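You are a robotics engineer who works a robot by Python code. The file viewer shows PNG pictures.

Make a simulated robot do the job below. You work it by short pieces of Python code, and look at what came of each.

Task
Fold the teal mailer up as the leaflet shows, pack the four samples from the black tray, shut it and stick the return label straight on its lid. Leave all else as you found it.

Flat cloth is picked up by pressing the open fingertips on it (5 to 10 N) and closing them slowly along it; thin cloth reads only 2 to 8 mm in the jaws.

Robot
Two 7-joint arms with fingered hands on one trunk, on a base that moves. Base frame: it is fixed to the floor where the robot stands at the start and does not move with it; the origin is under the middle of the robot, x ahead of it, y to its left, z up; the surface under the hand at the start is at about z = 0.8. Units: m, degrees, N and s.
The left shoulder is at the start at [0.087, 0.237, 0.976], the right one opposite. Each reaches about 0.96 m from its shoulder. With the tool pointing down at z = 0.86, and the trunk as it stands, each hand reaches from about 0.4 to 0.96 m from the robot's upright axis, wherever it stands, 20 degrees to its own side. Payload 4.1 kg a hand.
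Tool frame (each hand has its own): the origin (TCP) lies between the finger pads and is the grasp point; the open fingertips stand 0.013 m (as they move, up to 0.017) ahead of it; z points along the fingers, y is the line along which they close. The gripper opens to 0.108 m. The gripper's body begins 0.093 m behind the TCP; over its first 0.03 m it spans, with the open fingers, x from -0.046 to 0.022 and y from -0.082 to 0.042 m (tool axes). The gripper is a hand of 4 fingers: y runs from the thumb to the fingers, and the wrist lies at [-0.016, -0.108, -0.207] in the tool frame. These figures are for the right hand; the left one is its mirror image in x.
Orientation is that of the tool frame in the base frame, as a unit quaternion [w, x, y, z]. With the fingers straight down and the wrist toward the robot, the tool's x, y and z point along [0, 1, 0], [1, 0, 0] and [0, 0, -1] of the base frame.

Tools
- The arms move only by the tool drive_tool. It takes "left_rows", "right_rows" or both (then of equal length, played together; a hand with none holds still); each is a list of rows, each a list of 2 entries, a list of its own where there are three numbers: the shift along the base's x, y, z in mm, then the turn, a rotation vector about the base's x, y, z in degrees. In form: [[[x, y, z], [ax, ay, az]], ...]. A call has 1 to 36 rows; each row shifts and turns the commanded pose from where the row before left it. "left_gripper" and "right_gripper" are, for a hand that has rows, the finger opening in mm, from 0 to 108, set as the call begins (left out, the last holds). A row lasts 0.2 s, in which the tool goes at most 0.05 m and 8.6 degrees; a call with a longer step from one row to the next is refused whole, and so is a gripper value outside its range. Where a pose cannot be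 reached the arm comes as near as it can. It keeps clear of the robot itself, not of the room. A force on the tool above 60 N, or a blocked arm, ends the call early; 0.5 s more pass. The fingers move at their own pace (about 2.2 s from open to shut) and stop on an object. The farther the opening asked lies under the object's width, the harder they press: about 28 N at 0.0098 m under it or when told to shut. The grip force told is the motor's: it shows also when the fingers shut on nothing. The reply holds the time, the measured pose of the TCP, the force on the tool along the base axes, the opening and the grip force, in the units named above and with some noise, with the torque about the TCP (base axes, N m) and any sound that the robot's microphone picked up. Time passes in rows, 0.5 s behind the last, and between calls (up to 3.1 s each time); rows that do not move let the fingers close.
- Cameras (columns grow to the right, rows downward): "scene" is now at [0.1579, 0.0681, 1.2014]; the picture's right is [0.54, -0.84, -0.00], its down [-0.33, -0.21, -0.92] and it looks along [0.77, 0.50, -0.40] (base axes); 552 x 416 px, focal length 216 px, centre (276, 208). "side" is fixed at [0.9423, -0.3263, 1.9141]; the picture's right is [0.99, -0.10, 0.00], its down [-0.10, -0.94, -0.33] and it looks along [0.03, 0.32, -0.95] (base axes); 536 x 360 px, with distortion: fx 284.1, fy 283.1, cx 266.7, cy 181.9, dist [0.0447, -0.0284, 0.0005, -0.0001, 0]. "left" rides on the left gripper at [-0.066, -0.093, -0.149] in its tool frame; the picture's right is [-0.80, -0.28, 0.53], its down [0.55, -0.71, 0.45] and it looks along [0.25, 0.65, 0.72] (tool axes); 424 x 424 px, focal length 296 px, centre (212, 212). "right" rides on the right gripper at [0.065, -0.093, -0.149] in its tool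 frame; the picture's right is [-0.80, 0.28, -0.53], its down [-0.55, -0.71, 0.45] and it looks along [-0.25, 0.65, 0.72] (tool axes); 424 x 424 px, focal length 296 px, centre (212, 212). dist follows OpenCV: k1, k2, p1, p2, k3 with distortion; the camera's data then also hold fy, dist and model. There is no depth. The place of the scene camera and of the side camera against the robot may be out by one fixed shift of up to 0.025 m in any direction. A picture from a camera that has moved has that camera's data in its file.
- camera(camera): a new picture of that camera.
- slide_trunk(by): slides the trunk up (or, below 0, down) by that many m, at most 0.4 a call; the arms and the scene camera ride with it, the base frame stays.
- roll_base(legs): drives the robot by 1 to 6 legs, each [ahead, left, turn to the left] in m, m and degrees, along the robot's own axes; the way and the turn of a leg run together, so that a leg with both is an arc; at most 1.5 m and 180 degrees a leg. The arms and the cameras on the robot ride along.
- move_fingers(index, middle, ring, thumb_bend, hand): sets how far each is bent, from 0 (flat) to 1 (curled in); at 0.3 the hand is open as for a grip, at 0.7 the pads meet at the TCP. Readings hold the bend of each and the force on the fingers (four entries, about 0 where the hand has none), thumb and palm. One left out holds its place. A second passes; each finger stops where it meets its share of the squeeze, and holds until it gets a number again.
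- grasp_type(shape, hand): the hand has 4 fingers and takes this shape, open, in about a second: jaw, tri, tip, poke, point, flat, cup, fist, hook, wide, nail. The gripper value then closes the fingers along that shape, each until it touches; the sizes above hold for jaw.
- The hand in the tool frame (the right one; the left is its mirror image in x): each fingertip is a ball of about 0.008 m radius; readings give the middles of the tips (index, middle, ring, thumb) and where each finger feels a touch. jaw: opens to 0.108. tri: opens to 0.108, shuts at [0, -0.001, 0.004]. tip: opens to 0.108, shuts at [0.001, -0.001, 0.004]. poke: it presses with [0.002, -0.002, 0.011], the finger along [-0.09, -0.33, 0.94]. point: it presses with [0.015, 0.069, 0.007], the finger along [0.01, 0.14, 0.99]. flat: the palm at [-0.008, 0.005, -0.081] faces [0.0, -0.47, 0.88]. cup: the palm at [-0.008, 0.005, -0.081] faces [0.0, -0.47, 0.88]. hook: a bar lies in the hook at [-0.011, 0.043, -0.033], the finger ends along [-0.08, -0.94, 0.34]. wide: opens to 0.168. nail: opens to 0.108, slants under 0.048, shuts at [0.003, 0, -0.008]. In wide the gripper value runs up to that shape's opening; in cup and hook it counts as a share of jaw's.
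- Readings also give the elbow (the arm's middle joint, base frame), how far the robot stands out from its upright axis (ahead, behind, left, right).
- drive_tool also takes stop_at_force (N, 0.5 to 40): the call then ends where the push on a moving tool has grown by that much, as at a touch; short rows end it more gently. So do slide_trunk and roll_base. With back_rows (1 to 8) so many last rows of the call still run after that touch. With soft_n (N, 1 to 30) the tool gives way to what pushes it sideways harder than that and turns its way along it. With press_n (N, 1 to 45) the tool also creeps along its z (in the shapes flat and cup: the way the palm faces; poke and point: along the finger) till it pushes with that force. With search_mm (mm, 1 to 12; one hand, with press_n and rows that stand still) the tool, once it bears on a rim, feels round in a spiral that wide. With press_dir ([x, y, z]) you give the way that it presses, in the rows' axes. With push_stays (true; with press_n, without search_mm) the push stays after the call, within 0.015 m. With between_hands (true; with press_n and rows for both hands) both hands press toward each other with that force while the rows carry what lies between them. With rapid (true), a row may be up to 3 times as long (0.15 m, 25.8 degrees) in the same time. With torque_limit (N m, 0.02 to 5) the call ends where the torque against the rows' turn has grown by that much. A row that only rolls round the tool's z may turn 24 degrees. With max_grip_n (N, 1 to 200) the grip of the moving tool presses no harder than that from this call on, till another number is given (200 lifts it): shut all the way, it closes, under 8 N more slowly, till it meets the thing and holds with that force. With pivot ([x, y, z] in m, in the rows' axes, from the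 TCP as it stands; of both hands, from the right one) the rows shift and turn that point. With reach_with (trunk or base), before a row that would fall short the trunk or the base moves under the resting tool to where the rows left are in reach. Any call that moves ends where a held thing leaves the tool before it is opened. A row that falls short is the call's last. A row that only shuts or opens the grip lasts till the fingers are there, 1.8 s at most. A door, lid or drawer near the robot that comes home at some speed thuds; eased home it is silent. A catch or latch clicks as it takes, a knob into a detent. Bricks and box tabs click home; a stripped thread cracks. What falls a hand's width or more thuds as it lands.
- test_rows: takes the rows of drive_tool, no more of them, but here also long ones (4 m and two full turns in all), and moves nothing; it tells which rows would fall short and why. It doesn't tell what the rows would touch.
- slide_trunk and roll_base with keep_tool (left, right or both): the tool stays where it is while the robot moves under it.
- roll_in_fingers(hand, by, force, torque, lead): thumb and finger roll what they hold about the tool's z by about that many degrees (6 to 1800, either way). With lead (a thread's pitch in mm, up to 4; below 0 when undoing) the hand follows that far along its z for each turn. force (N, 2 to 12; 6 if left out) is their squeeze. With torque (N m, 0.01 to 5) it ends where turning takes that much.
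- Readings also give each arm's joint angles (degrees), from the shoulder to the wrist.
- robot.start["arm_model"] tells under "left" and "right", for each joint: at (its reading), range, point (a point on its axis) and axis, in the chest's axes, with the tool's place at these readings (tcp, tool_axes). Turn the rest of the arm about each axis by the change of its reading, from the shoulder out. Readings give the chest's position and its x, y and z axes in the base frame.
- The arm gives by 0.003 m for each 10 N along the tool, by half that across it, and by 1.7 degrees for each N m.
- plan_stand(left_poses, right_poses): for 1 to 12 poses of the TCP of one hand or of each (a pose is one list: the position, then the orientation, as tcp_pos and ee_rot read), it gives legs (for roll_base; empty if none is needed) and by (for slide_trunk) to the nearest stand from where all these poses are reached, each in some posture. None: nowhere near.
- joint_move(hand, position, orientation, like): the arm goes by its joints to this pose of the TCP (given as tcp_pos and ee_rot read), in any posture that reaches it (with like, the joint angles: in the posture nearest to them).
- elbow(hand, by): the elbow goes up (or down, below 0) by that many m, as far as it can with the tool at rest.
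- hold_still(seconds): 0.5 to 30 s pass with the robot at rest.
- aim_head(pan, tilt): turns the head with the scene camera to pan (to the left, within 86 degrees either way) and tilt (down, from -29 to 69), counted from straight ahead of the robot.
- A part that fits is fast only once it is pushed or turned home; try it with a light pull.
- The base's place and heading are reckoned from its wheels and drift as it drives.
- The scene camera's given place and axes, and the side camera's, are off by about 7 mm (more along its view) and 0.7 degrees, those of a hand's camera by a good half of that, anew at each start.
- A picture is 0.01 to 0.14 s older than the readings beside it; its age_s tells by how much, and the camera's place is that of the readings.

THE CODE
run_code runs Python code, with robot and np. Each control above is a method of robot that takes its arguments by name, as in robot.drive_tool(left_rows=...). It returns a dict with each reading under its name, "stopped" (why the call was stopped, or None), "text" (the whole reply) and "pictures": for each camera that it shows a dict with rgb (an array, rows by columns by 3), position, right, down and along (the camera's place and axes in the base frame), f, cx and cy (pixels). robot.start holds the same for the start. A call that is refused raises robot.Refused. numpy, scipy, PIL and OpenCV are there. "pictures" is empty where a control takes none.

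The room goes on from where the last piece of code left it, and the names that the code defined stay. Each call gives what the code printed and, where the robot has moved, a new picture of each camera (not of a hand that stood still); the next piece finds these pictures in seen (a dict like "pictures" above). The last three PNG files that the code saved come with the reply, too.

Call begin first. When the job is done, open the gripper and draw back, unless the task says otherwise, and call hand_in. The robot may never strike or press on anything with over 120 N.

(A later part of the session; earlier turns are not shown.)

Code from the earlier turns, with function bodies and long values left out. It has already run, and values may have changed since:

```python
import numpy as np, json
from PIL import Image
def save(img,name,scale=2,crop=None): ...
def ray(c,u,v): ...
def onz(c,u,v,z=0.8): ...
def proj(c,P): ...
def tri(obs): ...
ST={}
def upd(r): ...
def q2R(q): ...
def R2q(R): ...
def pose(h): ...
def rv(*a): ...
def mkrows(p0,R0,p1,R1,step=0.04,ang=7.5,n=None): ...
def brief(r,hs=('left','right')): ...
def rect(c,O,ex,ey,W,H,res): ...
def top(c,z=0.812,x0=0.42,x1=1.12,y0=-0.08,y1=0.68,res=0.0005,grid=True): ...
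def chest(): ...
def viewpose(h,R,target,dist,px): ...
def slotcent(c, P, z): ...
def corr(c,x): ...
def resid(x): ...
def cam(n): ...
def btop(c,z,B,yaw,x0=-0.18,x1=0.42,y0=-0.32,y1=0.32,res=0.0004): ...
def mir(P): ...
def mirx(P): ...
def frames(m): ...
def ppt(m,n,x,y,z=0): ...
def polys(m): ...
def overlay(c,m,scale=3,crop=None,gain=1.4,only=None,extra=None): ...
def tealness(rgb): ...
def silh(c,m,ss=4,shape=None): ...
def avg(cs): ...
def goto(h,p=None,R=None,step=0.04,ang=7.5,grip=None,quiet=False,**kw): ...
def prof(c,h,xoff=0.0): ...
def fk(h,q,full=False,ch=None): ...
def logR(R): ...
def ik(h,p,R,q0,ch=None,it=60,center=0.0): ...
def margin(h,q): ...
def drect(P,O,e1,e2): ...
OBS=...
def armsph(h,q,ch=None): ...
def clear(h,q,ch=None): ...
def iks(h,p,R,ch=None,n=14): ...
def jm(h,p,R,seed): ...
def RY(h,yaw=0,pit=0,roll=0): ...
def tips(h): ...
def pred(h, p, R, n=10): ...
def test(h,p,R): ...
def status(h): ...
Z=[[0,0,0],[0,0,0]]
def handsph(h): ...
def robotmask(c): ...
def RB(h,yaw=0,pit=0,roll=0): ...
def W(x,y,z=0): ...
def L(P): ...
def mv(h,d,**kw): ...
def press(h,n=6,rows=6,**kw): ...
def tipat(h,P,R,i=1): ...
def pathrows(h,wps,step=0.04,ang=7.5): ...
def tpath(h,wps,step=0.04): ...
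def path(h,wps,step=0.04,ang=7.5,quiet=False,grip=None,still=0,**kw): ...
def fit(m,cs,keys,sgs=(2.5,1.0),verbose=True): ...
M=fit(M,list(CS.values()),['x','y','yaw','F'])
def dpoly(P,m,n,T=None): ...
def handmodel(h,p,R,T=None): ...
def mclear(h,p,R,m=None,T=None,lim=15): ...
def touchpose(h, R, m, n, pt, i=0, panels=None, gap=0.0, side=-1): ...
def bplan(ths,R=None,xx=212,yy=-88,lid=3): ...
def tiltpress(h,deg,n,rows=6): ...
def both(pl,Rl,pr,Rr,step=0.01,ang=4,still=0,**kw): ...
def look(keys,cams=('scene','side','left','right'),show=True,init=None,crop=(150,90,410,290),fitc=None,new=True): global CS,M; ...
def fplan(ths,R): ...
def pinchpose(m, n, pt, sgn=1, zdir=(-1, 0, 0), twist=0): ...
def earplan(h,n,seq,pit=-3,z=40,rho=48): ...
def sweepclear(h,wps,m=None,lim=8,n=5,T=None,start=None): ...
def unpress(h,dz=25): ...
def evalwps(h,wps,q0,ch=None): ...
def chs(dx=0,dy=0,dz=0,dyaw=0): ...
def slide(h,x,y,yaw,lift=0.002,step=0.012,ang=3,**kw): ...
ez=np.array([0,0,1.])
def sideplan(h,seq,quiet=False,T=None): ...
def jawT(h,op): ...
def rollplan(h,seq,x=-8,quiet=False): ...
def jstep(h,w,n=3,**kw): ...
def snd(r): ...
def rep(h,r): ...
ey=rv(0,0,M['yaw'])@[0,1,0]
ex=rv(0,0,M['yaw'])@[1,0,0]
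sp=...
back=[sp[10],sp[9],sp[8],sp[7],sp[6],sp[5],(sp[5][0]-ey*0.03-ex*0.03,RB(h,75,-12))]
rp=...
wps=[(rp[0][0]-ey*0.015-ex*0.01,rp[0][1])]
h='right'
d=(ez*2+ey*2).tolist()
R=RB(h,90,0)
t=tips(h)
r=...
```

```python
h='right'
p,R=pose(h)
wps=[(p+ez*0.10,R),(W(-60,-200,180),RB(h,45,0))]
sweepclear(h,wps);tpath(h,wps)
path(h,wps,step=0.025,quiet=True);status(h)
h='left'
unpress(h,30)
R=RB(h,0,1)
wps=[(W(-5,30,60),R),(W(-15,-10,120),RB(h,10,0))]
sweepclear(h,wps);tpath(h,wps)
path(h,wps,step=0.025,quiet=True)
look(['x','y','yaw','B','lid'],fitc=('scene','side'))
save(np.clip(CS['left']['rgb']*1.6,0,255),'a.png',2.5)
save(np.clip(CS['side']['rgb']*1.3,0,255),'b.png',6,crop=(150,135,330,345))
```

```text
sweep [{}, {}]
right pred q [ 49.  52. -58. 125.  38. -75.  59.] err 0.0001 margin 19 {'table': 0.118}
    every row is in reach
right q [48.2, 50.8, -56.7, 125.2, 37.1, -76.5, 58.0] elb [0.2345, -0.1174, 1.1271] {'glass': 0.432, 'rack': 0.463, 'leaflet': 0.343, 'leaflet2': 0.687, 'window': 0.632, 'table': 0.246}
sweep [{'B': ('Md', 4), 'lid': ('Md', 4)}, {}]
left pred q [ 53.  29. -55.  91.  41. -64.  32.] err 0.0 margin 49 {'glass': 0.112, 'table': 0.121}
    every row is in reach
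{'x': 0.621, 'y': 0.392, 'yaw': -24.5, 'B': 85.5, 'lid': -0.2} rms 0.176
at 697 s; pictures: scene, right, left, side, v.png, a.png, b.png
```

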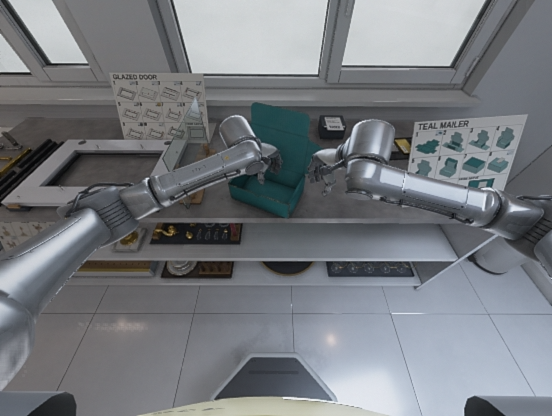

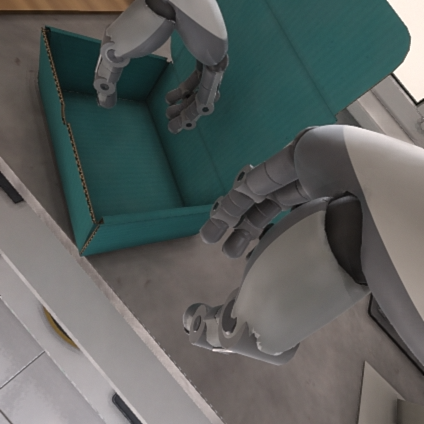

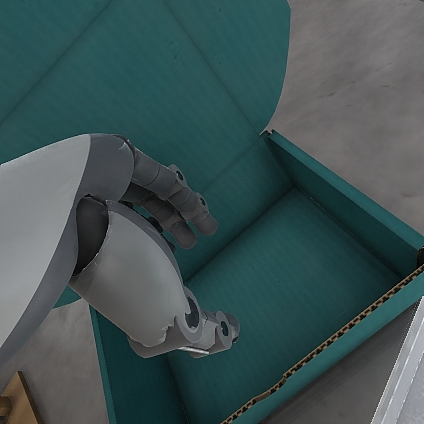

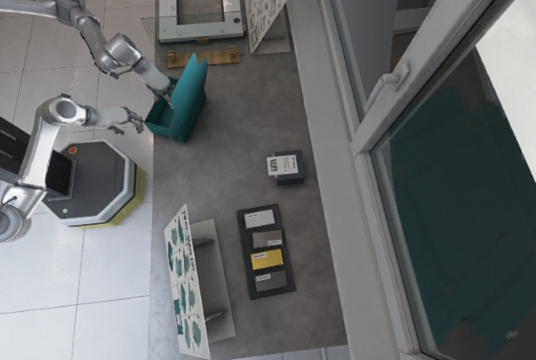

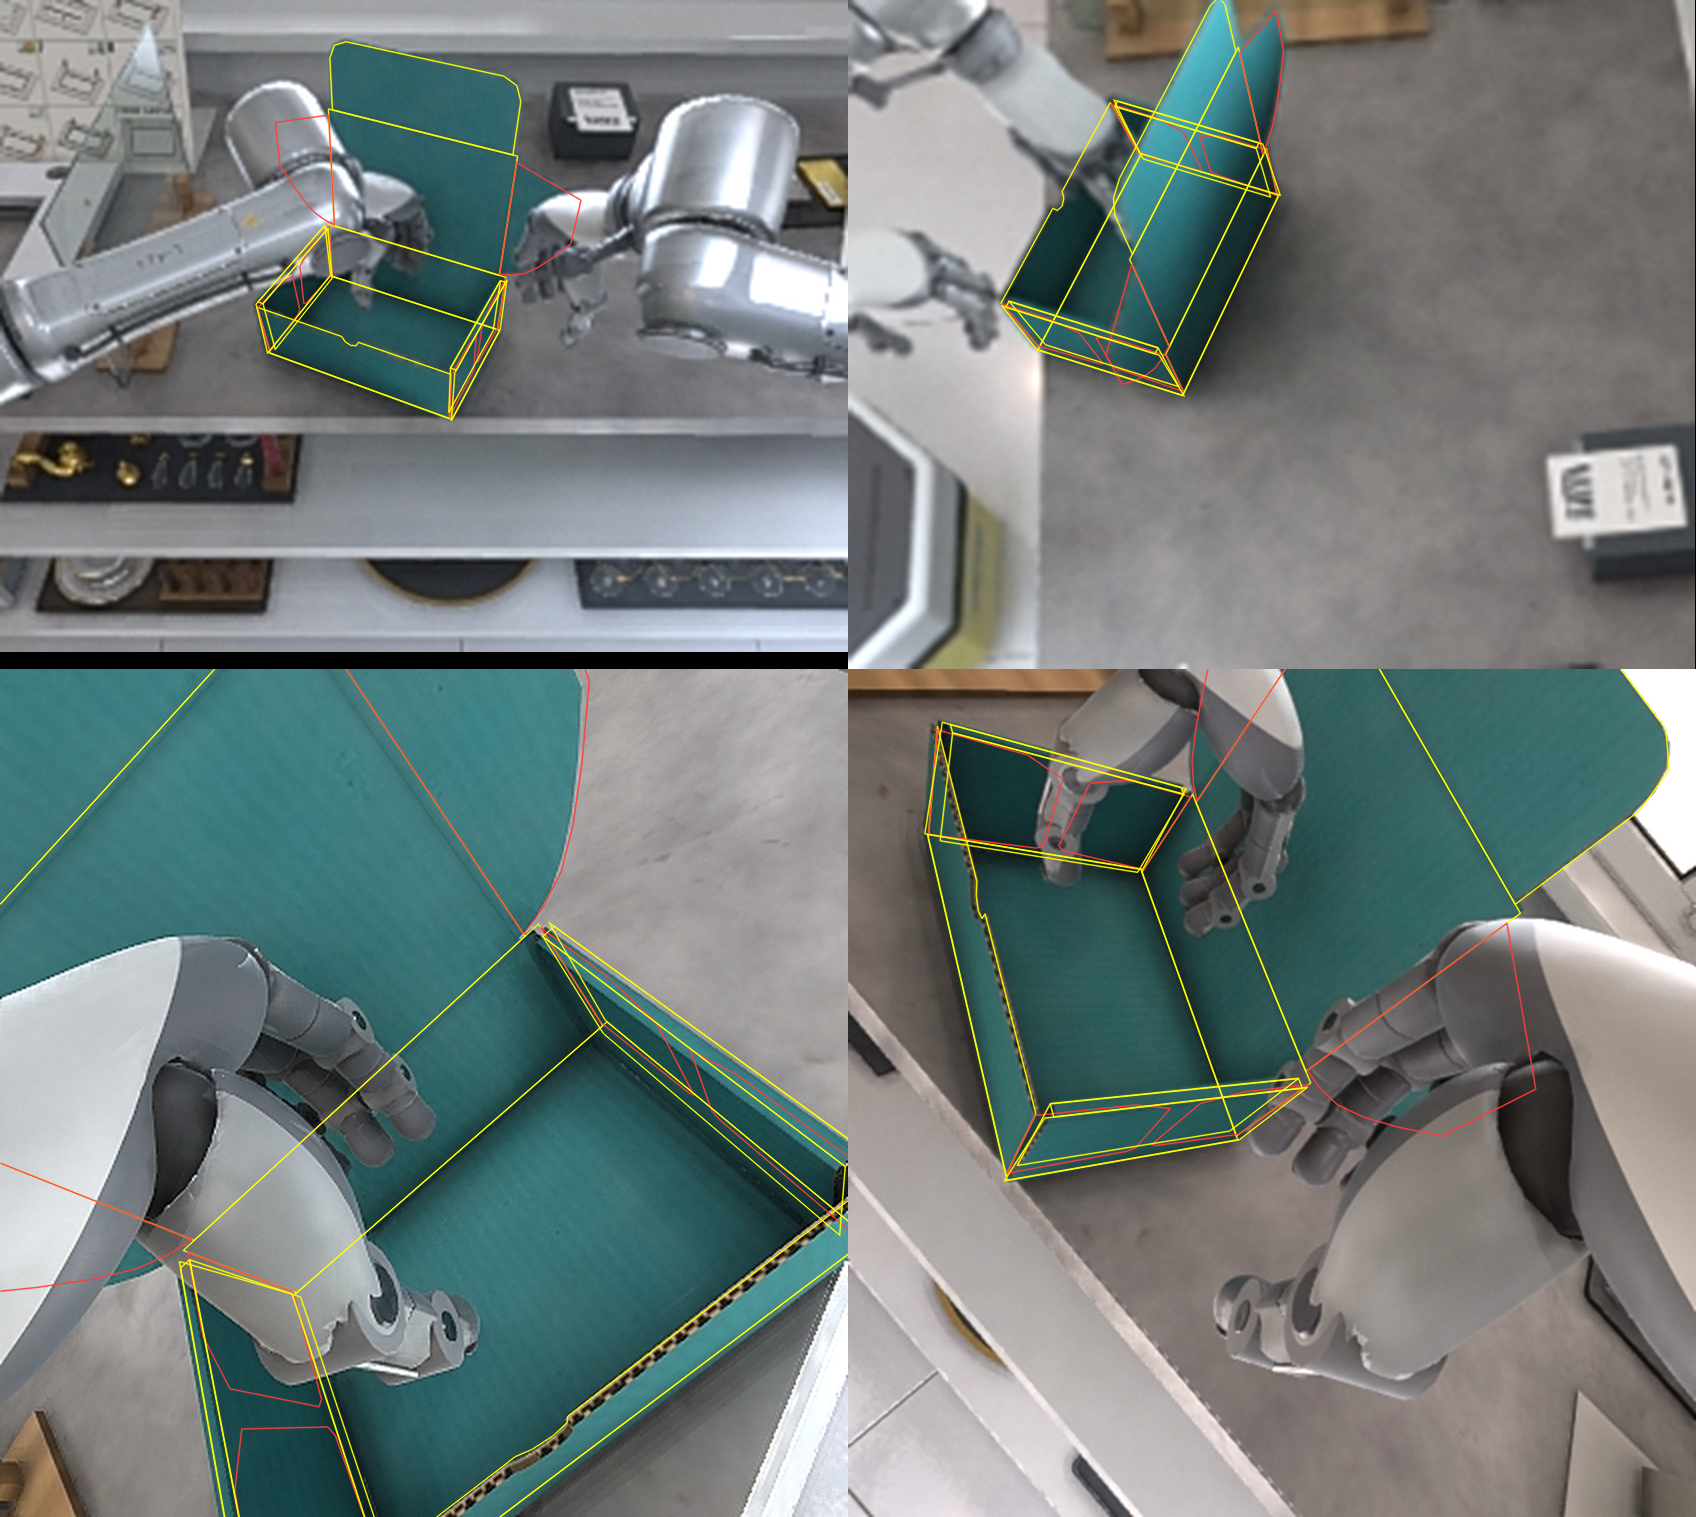

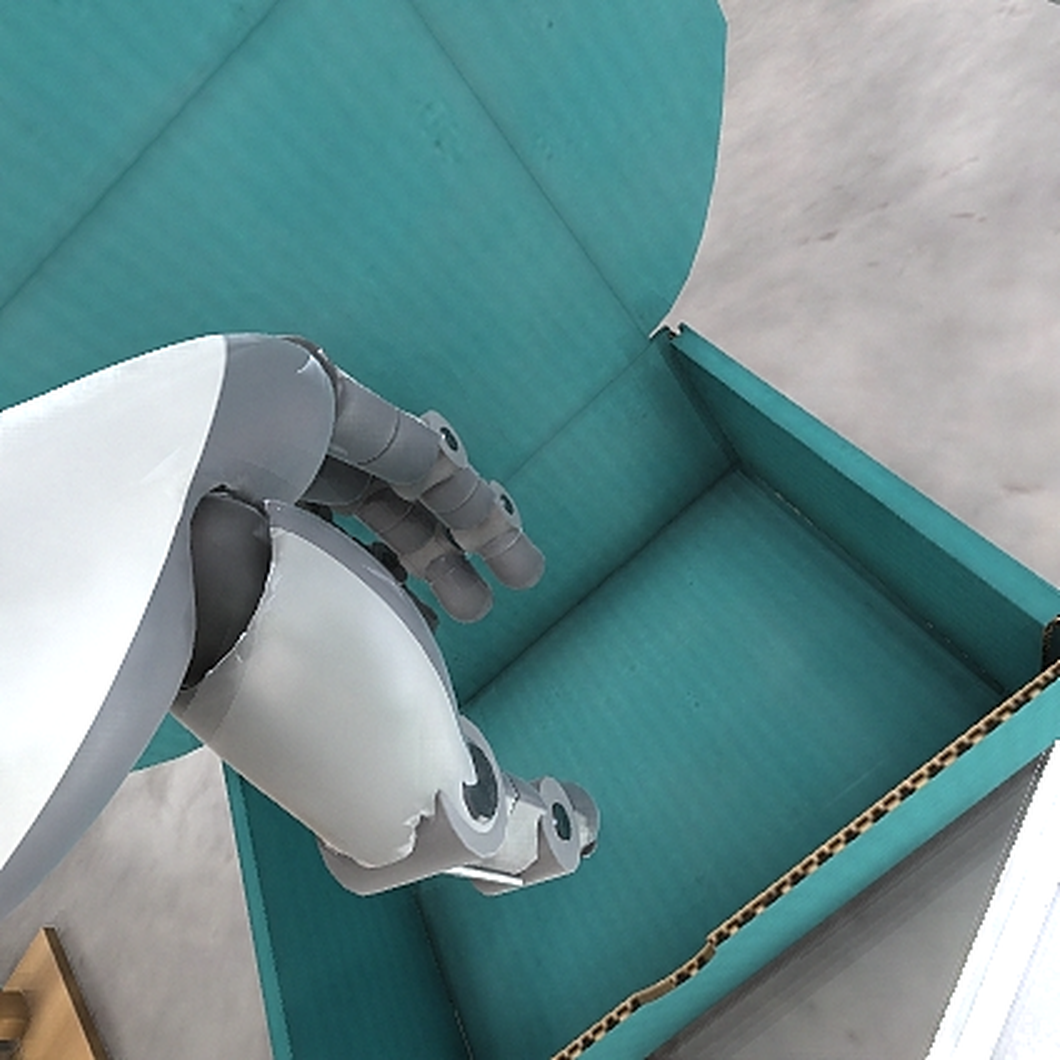

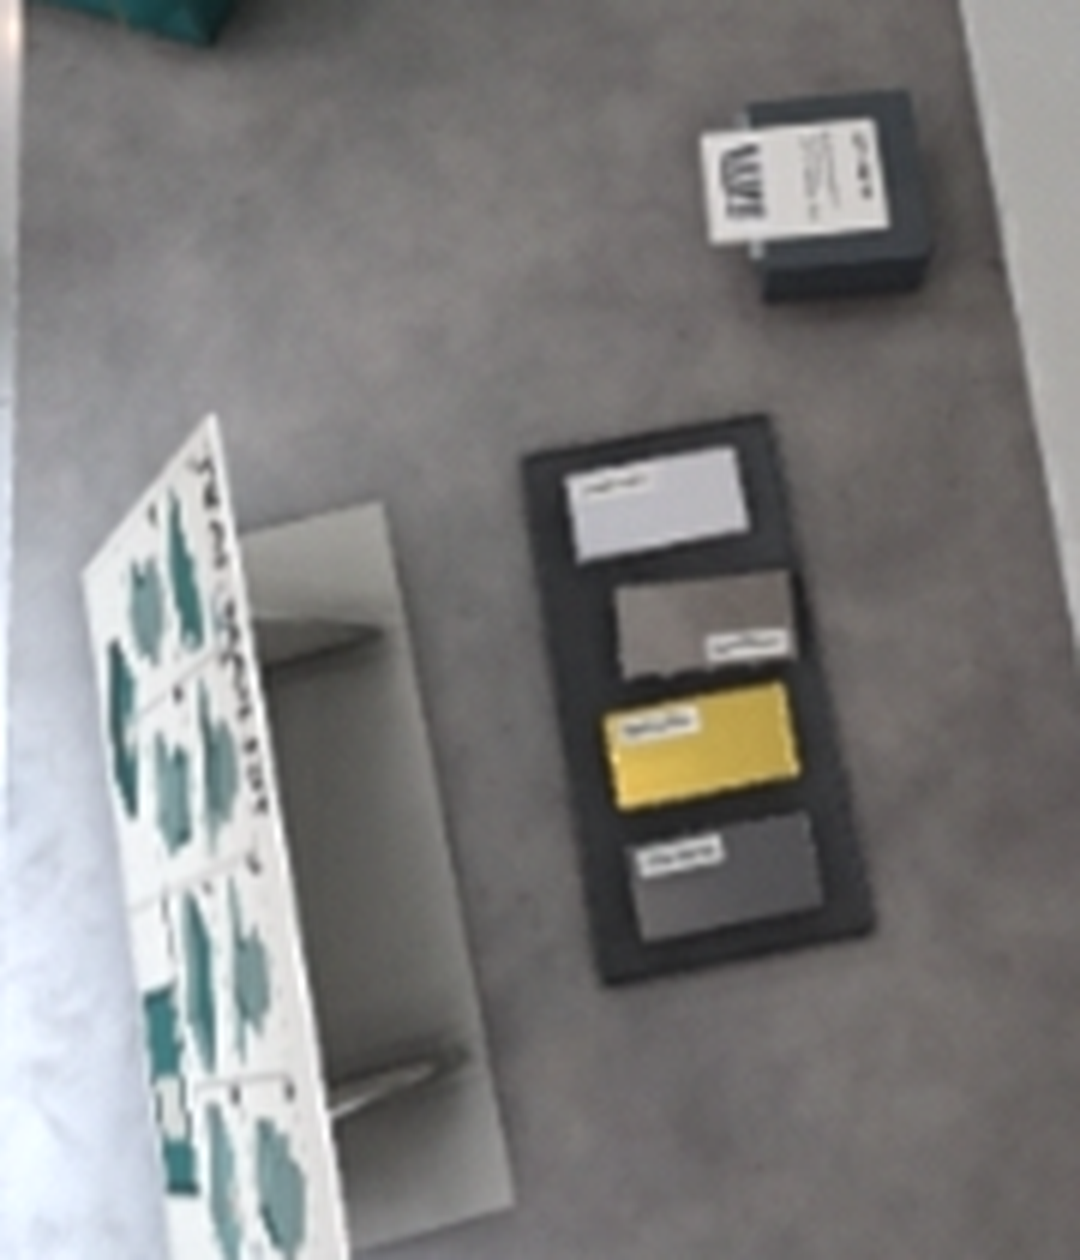

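```python
c=CS['side']
def s2(u,v):return (150+(u+0.5)/6-0.5,135+(v+0.5)/6-0.5)
for n,pts,z in[('tray',[(521,455),(768,411),(877,935),(603,990)],0.805),('white',[(563,476),(735,446),(751,530),(578,563)],0.815),('brown',[(615,586),(791,570),(797,660),(621,678)],0.815),('yellow',[(601,715),(783,682),(802,775),(619,811)],0.815),('dark',[(630,843),(808,812),(826,908),(644,942)],0.815),('foot',[(384,502),(514,1205)],0.802),('leaftop',[(213,414)],1.067),('leafbot',[(83,574)],0.8),('label',[(700,133),(874,118),(890,228),(712,244)],0.87)]:
    P=np.array([onz(c,*s2(*p),z) for p in pts]);print(n,P[:,:2].round(3).tolist(),P.mean(0).round(3),[round(float(np.linalg.norm(P[i]-P[i-1])),3) for i in range(len(P))] if len(P)==4 else '')
P,R,pts,axs=fk('left',np.array(ST['left_joint angles']),True);print(pts.round(3),np.linalg.norm(pts[3]-pts[1]),np.linalg.norm(pts[5]-pts[3]))
print(robot.start['stands out'] if 'stands out' in robot.start else '')
Image.fromarray(top(c,0.815,0.5,1.2,-0.62,0.2,0.0006)).save('a.png')
```

```text
tray [[0.844, -0.07], [1.01, -0.057], [1.039, -0.387], [0.872, -0.401]] [ 0.941 -0.229  0.805] [0.332, 0.167, 0.332, 0.167]
white [[0.871, -0.089], [0.985, -0.081], [0.99, -0.137], [0.877, -0.147]] [ 0.931 -0.114  0.815] [0.058, 0.114, 0.057, 0.113]
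brown [[0.899, -0.164], [1.013, -0.165], [1.01, -0.222], [0.898, -0.222]] [ 0.955 -0.193  0.815] [0.058, 0.113, 0.057, 0.111]
yellow [[0.884, -0.243], [0.999, -0.235], [1.005, -0.291], [0.891, -0.301]] [ 0.945 -0.268  0.815] [0.058, 0.115, 0.057, 0.114]
dark [[0.896, -0.32], [1.006, -0.313], [1.01, -0.369], [0.899, -0.377]] [ 0.953 -0.345  0.815] [0.057, 0.11, 0.056, 0.111]
foot [[0.752, -0.092], [0.813, -0.509]] [ 0.782 -0.3    0.802] 
leaftop [[0.713, -0.097]] [ 0.713 -0.097  1.067] 
leafbot [[0.557, -0.119]] [ 0.557 -0.119  0.8  ] 
label [[0.983, 0.121], [1.099, 0.121], [1.099, 0.041], [0.983, 0.042]] [1.041 0.081 0.87 ] [0.079, 0.117, 0.079, 0.117]
[[-0.042  0.526  1.266]
 [-0.025  0.597  1.274]
 [ 0.065  0.64   1.217]
 [ 0.29   0.711  1.087]
 [ 0.362  0.628  1.083]
 [ 0.517  0.459  1.129]
 [ 0.544  0.44   1.085]] 0.38420581235210416 0.3418700137207964
[0.635, 0.289, 0.662, 0.496]
at 697 s; pictures: a.png
```

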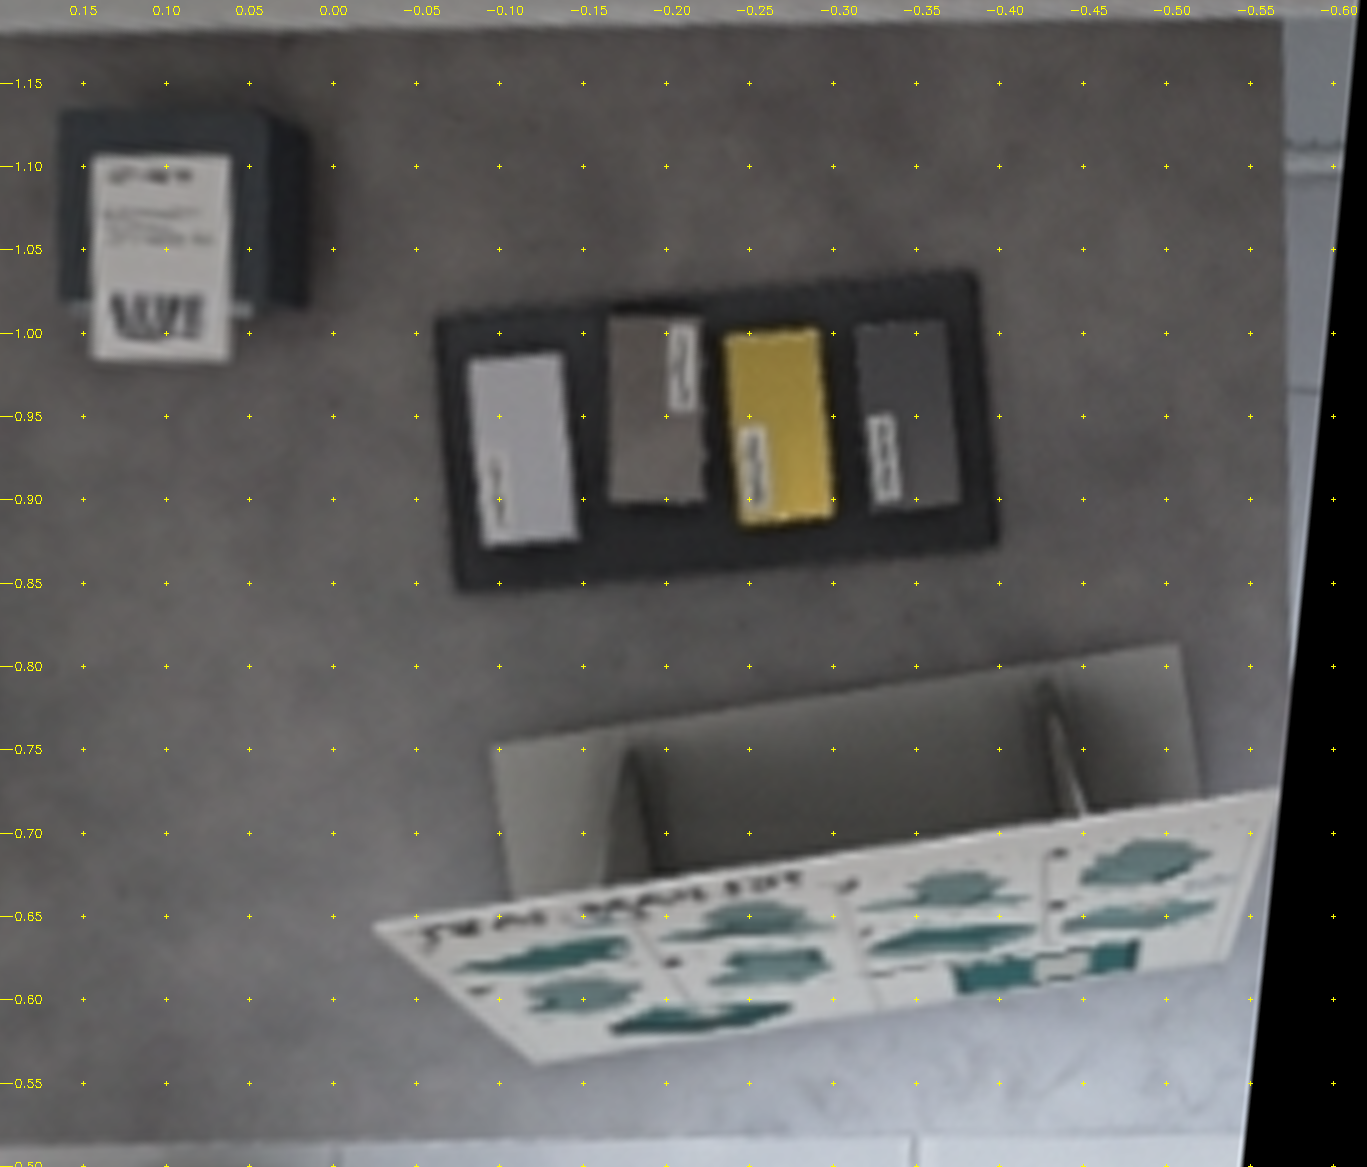

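```python
OBS['leaflet']=(np.array([0.559,-0.115,0.8]),np.array([0.06,-0.42,0]),np.array([0.155,0.022,0.267]))
OBS['disp']=(np.array([0.985,0.02,0.87]),np.array([0.14,0,0]),np.array([0,0.12,0]))
SAM=[(0.931,-0.114,4.5),(0.955,-0.193,0),(0.945,-0.268,4.5),(0.953,-0.345,4)]
def stand(x,y,hd,z):
    Rz=rv(0,0,hd);return np.array([x,y,z])+Rz@[0.005,0.001,0],Rz
import time;t0=time.time();res=[]
seeds={'left':[50,36,-57,88,72,-52,-18],'right':[55,40,-62,88,75,-45,-12]}
for h in('left','right'):
  for y in(np.arange(-0.45,0.16,0.1) if h=='left' else np.arange(-0.3,0.36,0.1)):
    for hd in((-60,-45,-30,-15,0) if h=='left' else (-30,-15,0,15,30)):
      for z in(1.27,1.40):
        ch=stand(0.15,y,hd,z);ok=True;cl=9;mg=999;q=seeds[h];qs=[]
        for sx,sy,syaw in(SAM[3],SAM[0]):
            R=rv(0,0,syaw)@RY(h,90,0);q,e=ik(h,np.array([sx,sy,0.815]),R,q,ch,it=50,center=0.1)
            if e>1e-3:ok=False;break
            c=clear(h,q,ch);cl=min(cl,c['leaflet'],c['disp']);mg=min(mg,margin(h,q));qs.append(np.round(q))
        if ok:res.append((round(cl,3),round(mg),h,round(y,2),hd,z,qs))
print(time.time()-t0)
for h in('left','right'):
    for r_ in sorted([x for x in res if x[2]==h],key=lambda x:-x[0])[:12]:print(r_)
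```

```text
2.25679087638855
(0.057, 40, 'left', np.float64(-0.15), -60, 1.27, [array([ 17.,  73., -35.,  80.,  98., -37., -34.]), array([-26.,  75.,   4.,  86., 112., -43., -58.])])
(0.054, 55, 'left', np.float64(-0.05), -60, 1.27, [array([ 30.,  63., -39.,  71.,  89., -42., -29.]), array([ -9.,  79., -15.,  89., 106., -36., -44.])])
(0.053, 33, 'left', np.float64(-0.25), -60, 1.27, [array([  2.,  78., -24.,  83., 108., -37., -46.]), array([-33.,  66.,  20.,  80., 110., -57., -69.])])
(0.053, 50, 'left', np.float64(-0.25), -60, 1.4, [array([  8.,  60., -23.,  61., 105., -41., -63.]), array([-16.,  57.,  10.,  57., 106., -58., -85.])])
(0.053, 54, 'left', np.float64(-0.15), -60, 1.4, [array([ 20.,  55., -32.,  56., 100., -39., -55.]), array([-11.,  59.,  -3.,  66., 105., -47., -72.])])
(0.045, 36, 'left', np.float64(-0.05), -60, 1.4, [array([ 34.,  45., -33.,  38.,  95., -42., -57.]), array([ -1.,  60., -15.,  69., 100., -40., -59.])])
(0.038, 51, 'left', np.float64(0.05), -60, 1.27, [array([ 43.,  50., -41.,  53.,  86., -46., -32.]), array([  8.,  75., -28.,  88.,  93., -36., -30.])])
(0.037, 32, 'left', np.float64(-0.35), -60, 1.27, [array([-16.,  78.,  -7.,  81., 116., -42., -59.]), array([-34.,  61.,  32.,  67., 108., -71., -81.])])
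(0.036, 31, 'left', np.float64(-0.15), -45, 1.4, [array([ 42.,  35., -36.,  33.,  93., -47., -65.]), array([ 13.,  54., -21.,  62.,  97., -50., -67.])])
(0.034, 48, 'left', np.float64(-0.25), -45, 1.4, [array([ 30.,  47., -36.,  50.,  97., -46., -63.]), array([  7.,  56., -12.,  56., 103., -57., -80.])])
(0.032, 30, 'left', np.float64(-0.35), -60, 1.4, [array([ -3.,  61., -10.,  59., 109., -47., -74.]), array([ -10.,   56.,   21.,   32.,  103.,  -72., -104.])])
(0.032, 36, 'left', np.float64(-0.35), -45, 1.4, [array([ 22.,  53., -29.,  53., 102., -50., -71.]), array([  8.,  56.,  -2.,  38., 103., -68., -97.])])
(-0.033, 48, 'right', np.float64(-0.3), 30, 1.27, [array([ 41.,  54., -43.,  61., 103., -62., -67.]), array([ 54.,  32., -47.,  50.,  90., -58., -54.])])
(-0.033, 40, 'right', np.float64(-0.1), 30, 1.27, [array([ 34.,  62., -31.,  47., 110., -75., -90.]), array([ 38.,  52., -38.,  69.,  96., -62., -60.])])
(-0.038, 48, 'right', np.float64(-0.2), 30, 1.27, [array([ 36.,  60., -37.,  58., 108., -67., -77.]), array([ 46.,  44., -44.,  64.,  92., -59., -54.])])
at 697 s; pictures: none, as the robot has not moved
```

```python
def swivel(h,p,R,q,ch,n=14,d=6):
    # walk the self-motion both ways; return list of q
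    out=[np.array(q)]
    for sg in(1,-1):
        qq=np.array(q,float);prev=None;l=[]
        for k in range(n):
            P,Ro,pts,axs=fk(h,qq,True,ch);J=np.vstack([np.cross(axs,P-pts).T,0.3*axs.T]);v=np.linalg.svd(J)[2][-1]
            if prev is None:v=v*sg*np.sign(v[2])
            elif v@prev<0:v=-v
            prev=v;qq,e=ik(h,p,R,qq+v*d*2,ch,it=12)
            if e>1e-3 or margin(h,qq)<5:break
            l.append(qq)
        out=l[::-1]+out if sg==1 else out+l
    return out
def lidobs(m):
    a=ppt(m,'lid',157.5,-181);b=ppt(m,'lid',157.5,181);c_=ppt(m,'lid',382,-181)
    return (a,b-a,c_-a)
h='left'
for by in(0.40,):
  OBS['lid']=lidobs(dict(M,x=0.66,y=by,yaw=0))
  for y,hd,z in[(-0.15,-60,1.27),(-0.05,-60,1.27),(-0.1,-50,1.27),(-0.15,-45,1.3),(-0.1,-75,1.3),(0,-75,1.3),(-0.2,-40,1.27),(-0.1,-60,1.33)]:
    ch=stand(0.15,y,hd,z);print('stand',y,hd,z)
    for sx,sy,syaw in(SAM[3],SAM[0]):
        R=rv(0,0,syaw)@RY(h,90,0);p=np.array([sx,sy,0.815]);q,e=ik(h,p,R,seeds[h],ch,it=60,center=0.1)
        if e>1e-3:print('  no');continue
        Q=swivel(h,p,R,q,ch);cs=[clear(h,x,ch) for x in Q];i=int(np.argmax([min(c['leaflet'],c['lid'],c['disp']) for c in cs]))
        print('  ',np.round(Q[i]),fk(h,Q[i],True,ch)[2][3].round(2),{k:cs[i][k] for k in('leaflet','lid','disp')})
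    for yw in(0,45,90):
        p=np.array([0.66,by,0.82]);R=RY(h,yw,0);Q=iks(h,p,R,ch,n=6)
        print('   box',yw,[(np.round(x).tolist(),round(margin(h,x))) for x in Q[:1]],{k:v for k,v in clear(h,Q[0],ch).items() if v<0.1} if Q else '')
```

```text
stand -0.15 -60 1.27
   [ 58.  80. -98.  73. 156. -22. -69.] [ 0.78 -0.09  1.27] {'leaflet': 0.112, 'lid': 0.281, 'disp': 0.244}
   [ -9.  41.  39.  87.  70. -85. -57.] [0.6  0.07 0.99] {'leaflet': 0.09, 'lid': 0.123, 'disp': 0.088}
   box 0 [([-38.0, 10.0, 94.0, 94.0, 57.0, -76.0, -35.0], 28)] {'table': 0.081, 'lid': 0.036}
   box 45 [([-42.0, 78.0, -96.0, 47.0, -94.0, -84.0, -142.0], 24)] {'table': 0.081, 'lid': 0.032}
   box 90 [([-45.0, 76.0, -92.0, 49.0, 59.0, 90.0, -3.0], 21)] {'table': 0.081, 'lid': 0.023}
stand -0.05 -60 1.27
   [  64.   68. -103.   64.  152.  -22.  -59.] [ 0.78 -0.06  1.25] {'leaflet': 0.106, 'lid': 0.25, 'disp': 0.243}
   [  6.  31.  41.  88.  53. -93. -56.] [0.61 0.06 0.96] {'leaflet': 0.09, 'lid': 0.13, 'disp': 0.088}
   box 0 [([-34.0, 0.0, 88.0, 112.0, 50.0, -77.0, -25.0], 23)] {'table': 0.081, 'lid': 0.036}
   box 45 [([-35.0, 92.0, -97.0, 98.0, 92.0, 76.0, 0.0], 31)] {'table': 0.081, 'lid': 0.032}
   box 90 [([-35.0, 92.0, -97.0, 82.0, 61.0, 77.0, -15.0], 31)] {'table': 0.081, 'lid': 0.023}
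stand -0.1 -50 1.27
   [  69.   60. -105.   61.  152.  -25.  -61.] [ 0.77 -0.07  1.25] {'leaflet': 0.098, 'lid': 0.253, 'disp': 0.243}
   [  8.  36.  26.  85.  60. -87. -54.] [0.61 0.09 0.98] {'leaflet': 0.103, 'lid': 0.112, 'disp': 0.088}
   box 0 [([-24.0, 101.0, -91.0, 110.0, 123.0, 60.0, 11.0], 34)] {'table': 0.081, 'lid': 0.036}
   box 45 [([-42.0, 21.0, 74.0, 94.0, 80.0, -87.0, -65.0], 24)] {'table': 0.081, 'lid': 0.032}
   box 90 [([-49.0, 38.0, 58.0, 79.0, 97.0, -97.0, -103.0], 17)] {'table': 0.081, 'lid': 0.024}
stand -0.15 -45 1.3
   [  67.   55. -105.   56.  156.  -27.  -69.] [ 0.76 -0.09  1.25] {'leaflet': 0.094, 'lid': 0.275, 'disp': 0.243}
   [  8.  42.  15.  80.  69. -78. -57.] [0.61 0.09 1.03] {'leaflet': 0.101, 'lid': 0.107, 'disp': 0.088}
   box 0 [([-29.0, 14.0, 78.0, 99.0, 50.0, -74.0, -31.0], 37)] {'table': 0.081, 'lid': 0.036}
   box 45 [([-39.0, 28.0, 70.0, 82.0, 81.0, -85.0, -73.0], 27)] {'table': 0.081, 'lid': 0.032}
   box 90 [([-28.0, 88.0, -86.0, 59.0, 41.0, 74.0, 2.0], 38)] {'table': 0.081, 'lid': 0.023}
stand -0.1 -75 1.3
   [ 23.  87. -66.  71. 156. -22. -71.] [ 0.78 -0.09  1.27] {'leaflet': 0.112, 'lid': 0.286, 'disp': 0.243}
   [-43.  73.  -8.  68. -16.  36.  73.] [0.7  0.12 1.23] {'leaflet': 0.139, 'lid': 0.093, 'disp': 0.088}
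   box 0 [([-46.0, 70.0, -107.0, 67.0, -57.0, -76.0, -123.0], 20)] {'table': 0.081, 'lid': 0.036}
   box 45 [([-51.0, 13.0, 96.0, 65.0, 82.0, -89.0, -85.0], 15)] {'table': 0.081, 'lid': 0.032}
   box 90 [([-55.0, 32.0, 76.0, 38.0, 90.0, -102.0, -131.0], 11)] {'table': 0.081, 'lid': 0.024}
stand 0 -75 1.3
   [ 44.  79. -86.  61. 156. -22. -65.] [ 0.78 -0.07  1.26] {'leaflet': 0.108, 'lid': 0.265, 'disp': 0.243}
   [-27.  85. -34.  76.   9.  24.  63.] [0.75 0.15 1.26] {'leaflet': 0.161, 'lid': 0.094, 'disp': 0.088}
   box 0 [([-38.0, 80.0, -107.0, 88.0, -54.0, -78.0, -137.0], 28)] {'table': 0.081, 'lid': 0.036}
   box 45 [([-46.0, 1.0, 93.0, 92.0, 78.0, -87.0, -70.0], 20)] {'table': 0.081, 'lid': 0.032}
   box 90 [([-38.0, 76.0, -108.0, 78.0, 76.0, 88.0, -19.0], 27)] {'table': 0.081, 'lid': 0.023}
stand -0.2 -40 1.27
   [  72.   56. -106.   61.  155.  -28.  -68.] [ 0.75 -0.09  1.25] {'leaflet': 0.09, 'lid': 0.272, 'disp': 0.243}
   [ 11.  42.  15.  80.  69. -83. -58.] [0.6  0.07 1.01] {'leaflet': 0.089, 'lid': 0.123, 'disp': 0.088}
   box 0 [([-29.0, 21.0, 76.0, 96.0, 53.0, -76.0, -31.0], 37)] {'table': 0.081, 'lid': 0.036}
   box 45 [([-38.0, 37.0, 67.0, 76.0, 84.0, -86.0, -74.0], 28)] {'table': 0.081, 'lid': 0.032}
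   box 90 [([-39.0, 57.0, 43.0, 54.0, 103.0, -97.0, -118.0], 18)] {'table': 0.081, 'lid': 0.024}
stand -0.1 -60 1.33
   [ 52.  68. -92.  60. 153. -23. -68.] [ 0.78 -0.08  1.26] {'leaflet': 0.107, 'lid': 0.277, 'disp': 0.243}
   [ -4.  37.  33.  80.  65. -79. -60.] [0.61 0.08 1.04] {'leaflet': 0.091, 'lid': 0.117, 'disp': 0.088}
   box 0 [([-32.0, 83.0, -102.0, 75.0, -64.0, -66.0, -137.0], 34)] {'table': 0.081, 'lid': 0.036}
   box 45 [([-36.0, 80.0, -95.0, 78.0, 91.0, 76.0, 7.0], 30)] {'table': 0.081, 'lid': 0.032}
   box 90 [([-49.0, 34.0, 63.0, 60.0, 92.0, -96.0, -117.0], 17)] {'table': 0.081, 'lid': 0.024}
at 697 s; pictures: none, as the robot has not moved
```

```python
h='right'
wps=[(np.array([0.40,0.05,1.02]),RY(h,15,0))]
tpath(h,wps);path(h,wps,step=0.03,quiet=True)
h='left'
R=RB(h,5,0)
wps=[(W(-80,10,115),R),(W(-80,10,80),R)]
sweepclear(h,wps)
path(h,wps,step=0.02,grip=45,quiet=True)
path(h,[(W(-79,10,32),R)],step=0.02,stop_at_force=5,quiet=True)
r=upd(robot.drive_tool(left_rows=[Z]*6,left_gripper=0,max_grip_n=20));brief(r,(h,))
slide(h,0.65,0.37,-2)
r=upd(robot.drive_tool(left_rows=[Z]*4,left_gripper=45))
p,R=pose(h)
wps=[(p+ez*0.085,R),(np.array([0.44,0.52,1.0]),RY(h,15,0))]
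tpath(h,wps);path(h,wps,step=0.03,quiet=True)
look(['x','y','yaw','B','lid'],fitc=('scene','side'));print(M)
ims=[]
for pan in(-75,-45):
    r=upd(robot.aim_head(pan=pan,tilt=45));ims.append(robot.camera(camera='scene')['pictures']['scene'])
r=upd(robot.aim_head(pan=0,tilt=50))
save(np.hstack([c['rgb'] for c in ims]),'a.png',1.6);LOOK=ims
```

```text
right pred q [ 28.  85. -42. 141.  46. -60.  58.] err 0.0 margin 3 {}
    every row is in reach
sweep [{}, {}]
left p [0.5534 0.4342 0.8323] F [-1.3, -0.4, -0.4] op 0.0014 gf 19.9 ff [9.3, 4.8, 3.9, 0.0, 18.0, 0.0]
  TXT: left joints allow a turn about the tool's z of: [120.0, -150.0]
left pred q [ 42.  19. -55.  87.  14. -73.  58.] err 0.0001 margin 42 {'glass': 0.131, 'table': 0.093, 'lid': 0.124}
    every row is in reach
left p [0.5714 0.3829 0.8311] F [0.7, -0.3, 0.2] op 0.0012 gf 20.8 ff [10.2, 4.8, 2.7, 0.1, 17.1, 0.1]
  TXT: left joints allow a turn about the tool's z of: [120.0, -100.0]
  err mm [ 0.  -0.3 -1.2] deg [ 0.5 -0.2  0.2] meanF None touch [[-0.01, 0.0007, 0.0036], [0.0104, -0.0011, 0.0039], [0.0263, -0.0033, -0.0007], [0.0003, -0.0028, 0.0026]]
left pred q [ 34.  43. -39. 134.  32. -94.  52.] err 0.0 margin 10 {'table': 0.134, 'lid': 0.128}
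    every row is in reach
{'x': 0.6499, 'y': 0.3711, 'yaw': -0.5, 'B': 85.5, 'lid': -0.1} rms 0.123
{'x': 0.6498559854539638, 'y': 0.371129935066471, 'yaw': -0.5379193337102135, 'z': 0.8018, 'pitch': 0, 'roll': 0, 'F': 87, 'B': 85.45200170385432, 'lid': -0.06063772040107526, 'wR': -3, 'T': 0, 'eBR': 90, 'eFR': 90, 'eBL': 90, 'eFL': 90, 'sL': 90, 'tL': 90, 'iL': 90, 'sR': 90, 'tR': 90, 'iR': 90}
at 719 s; pictures: scene, right, left, side, v.png, a.png
```

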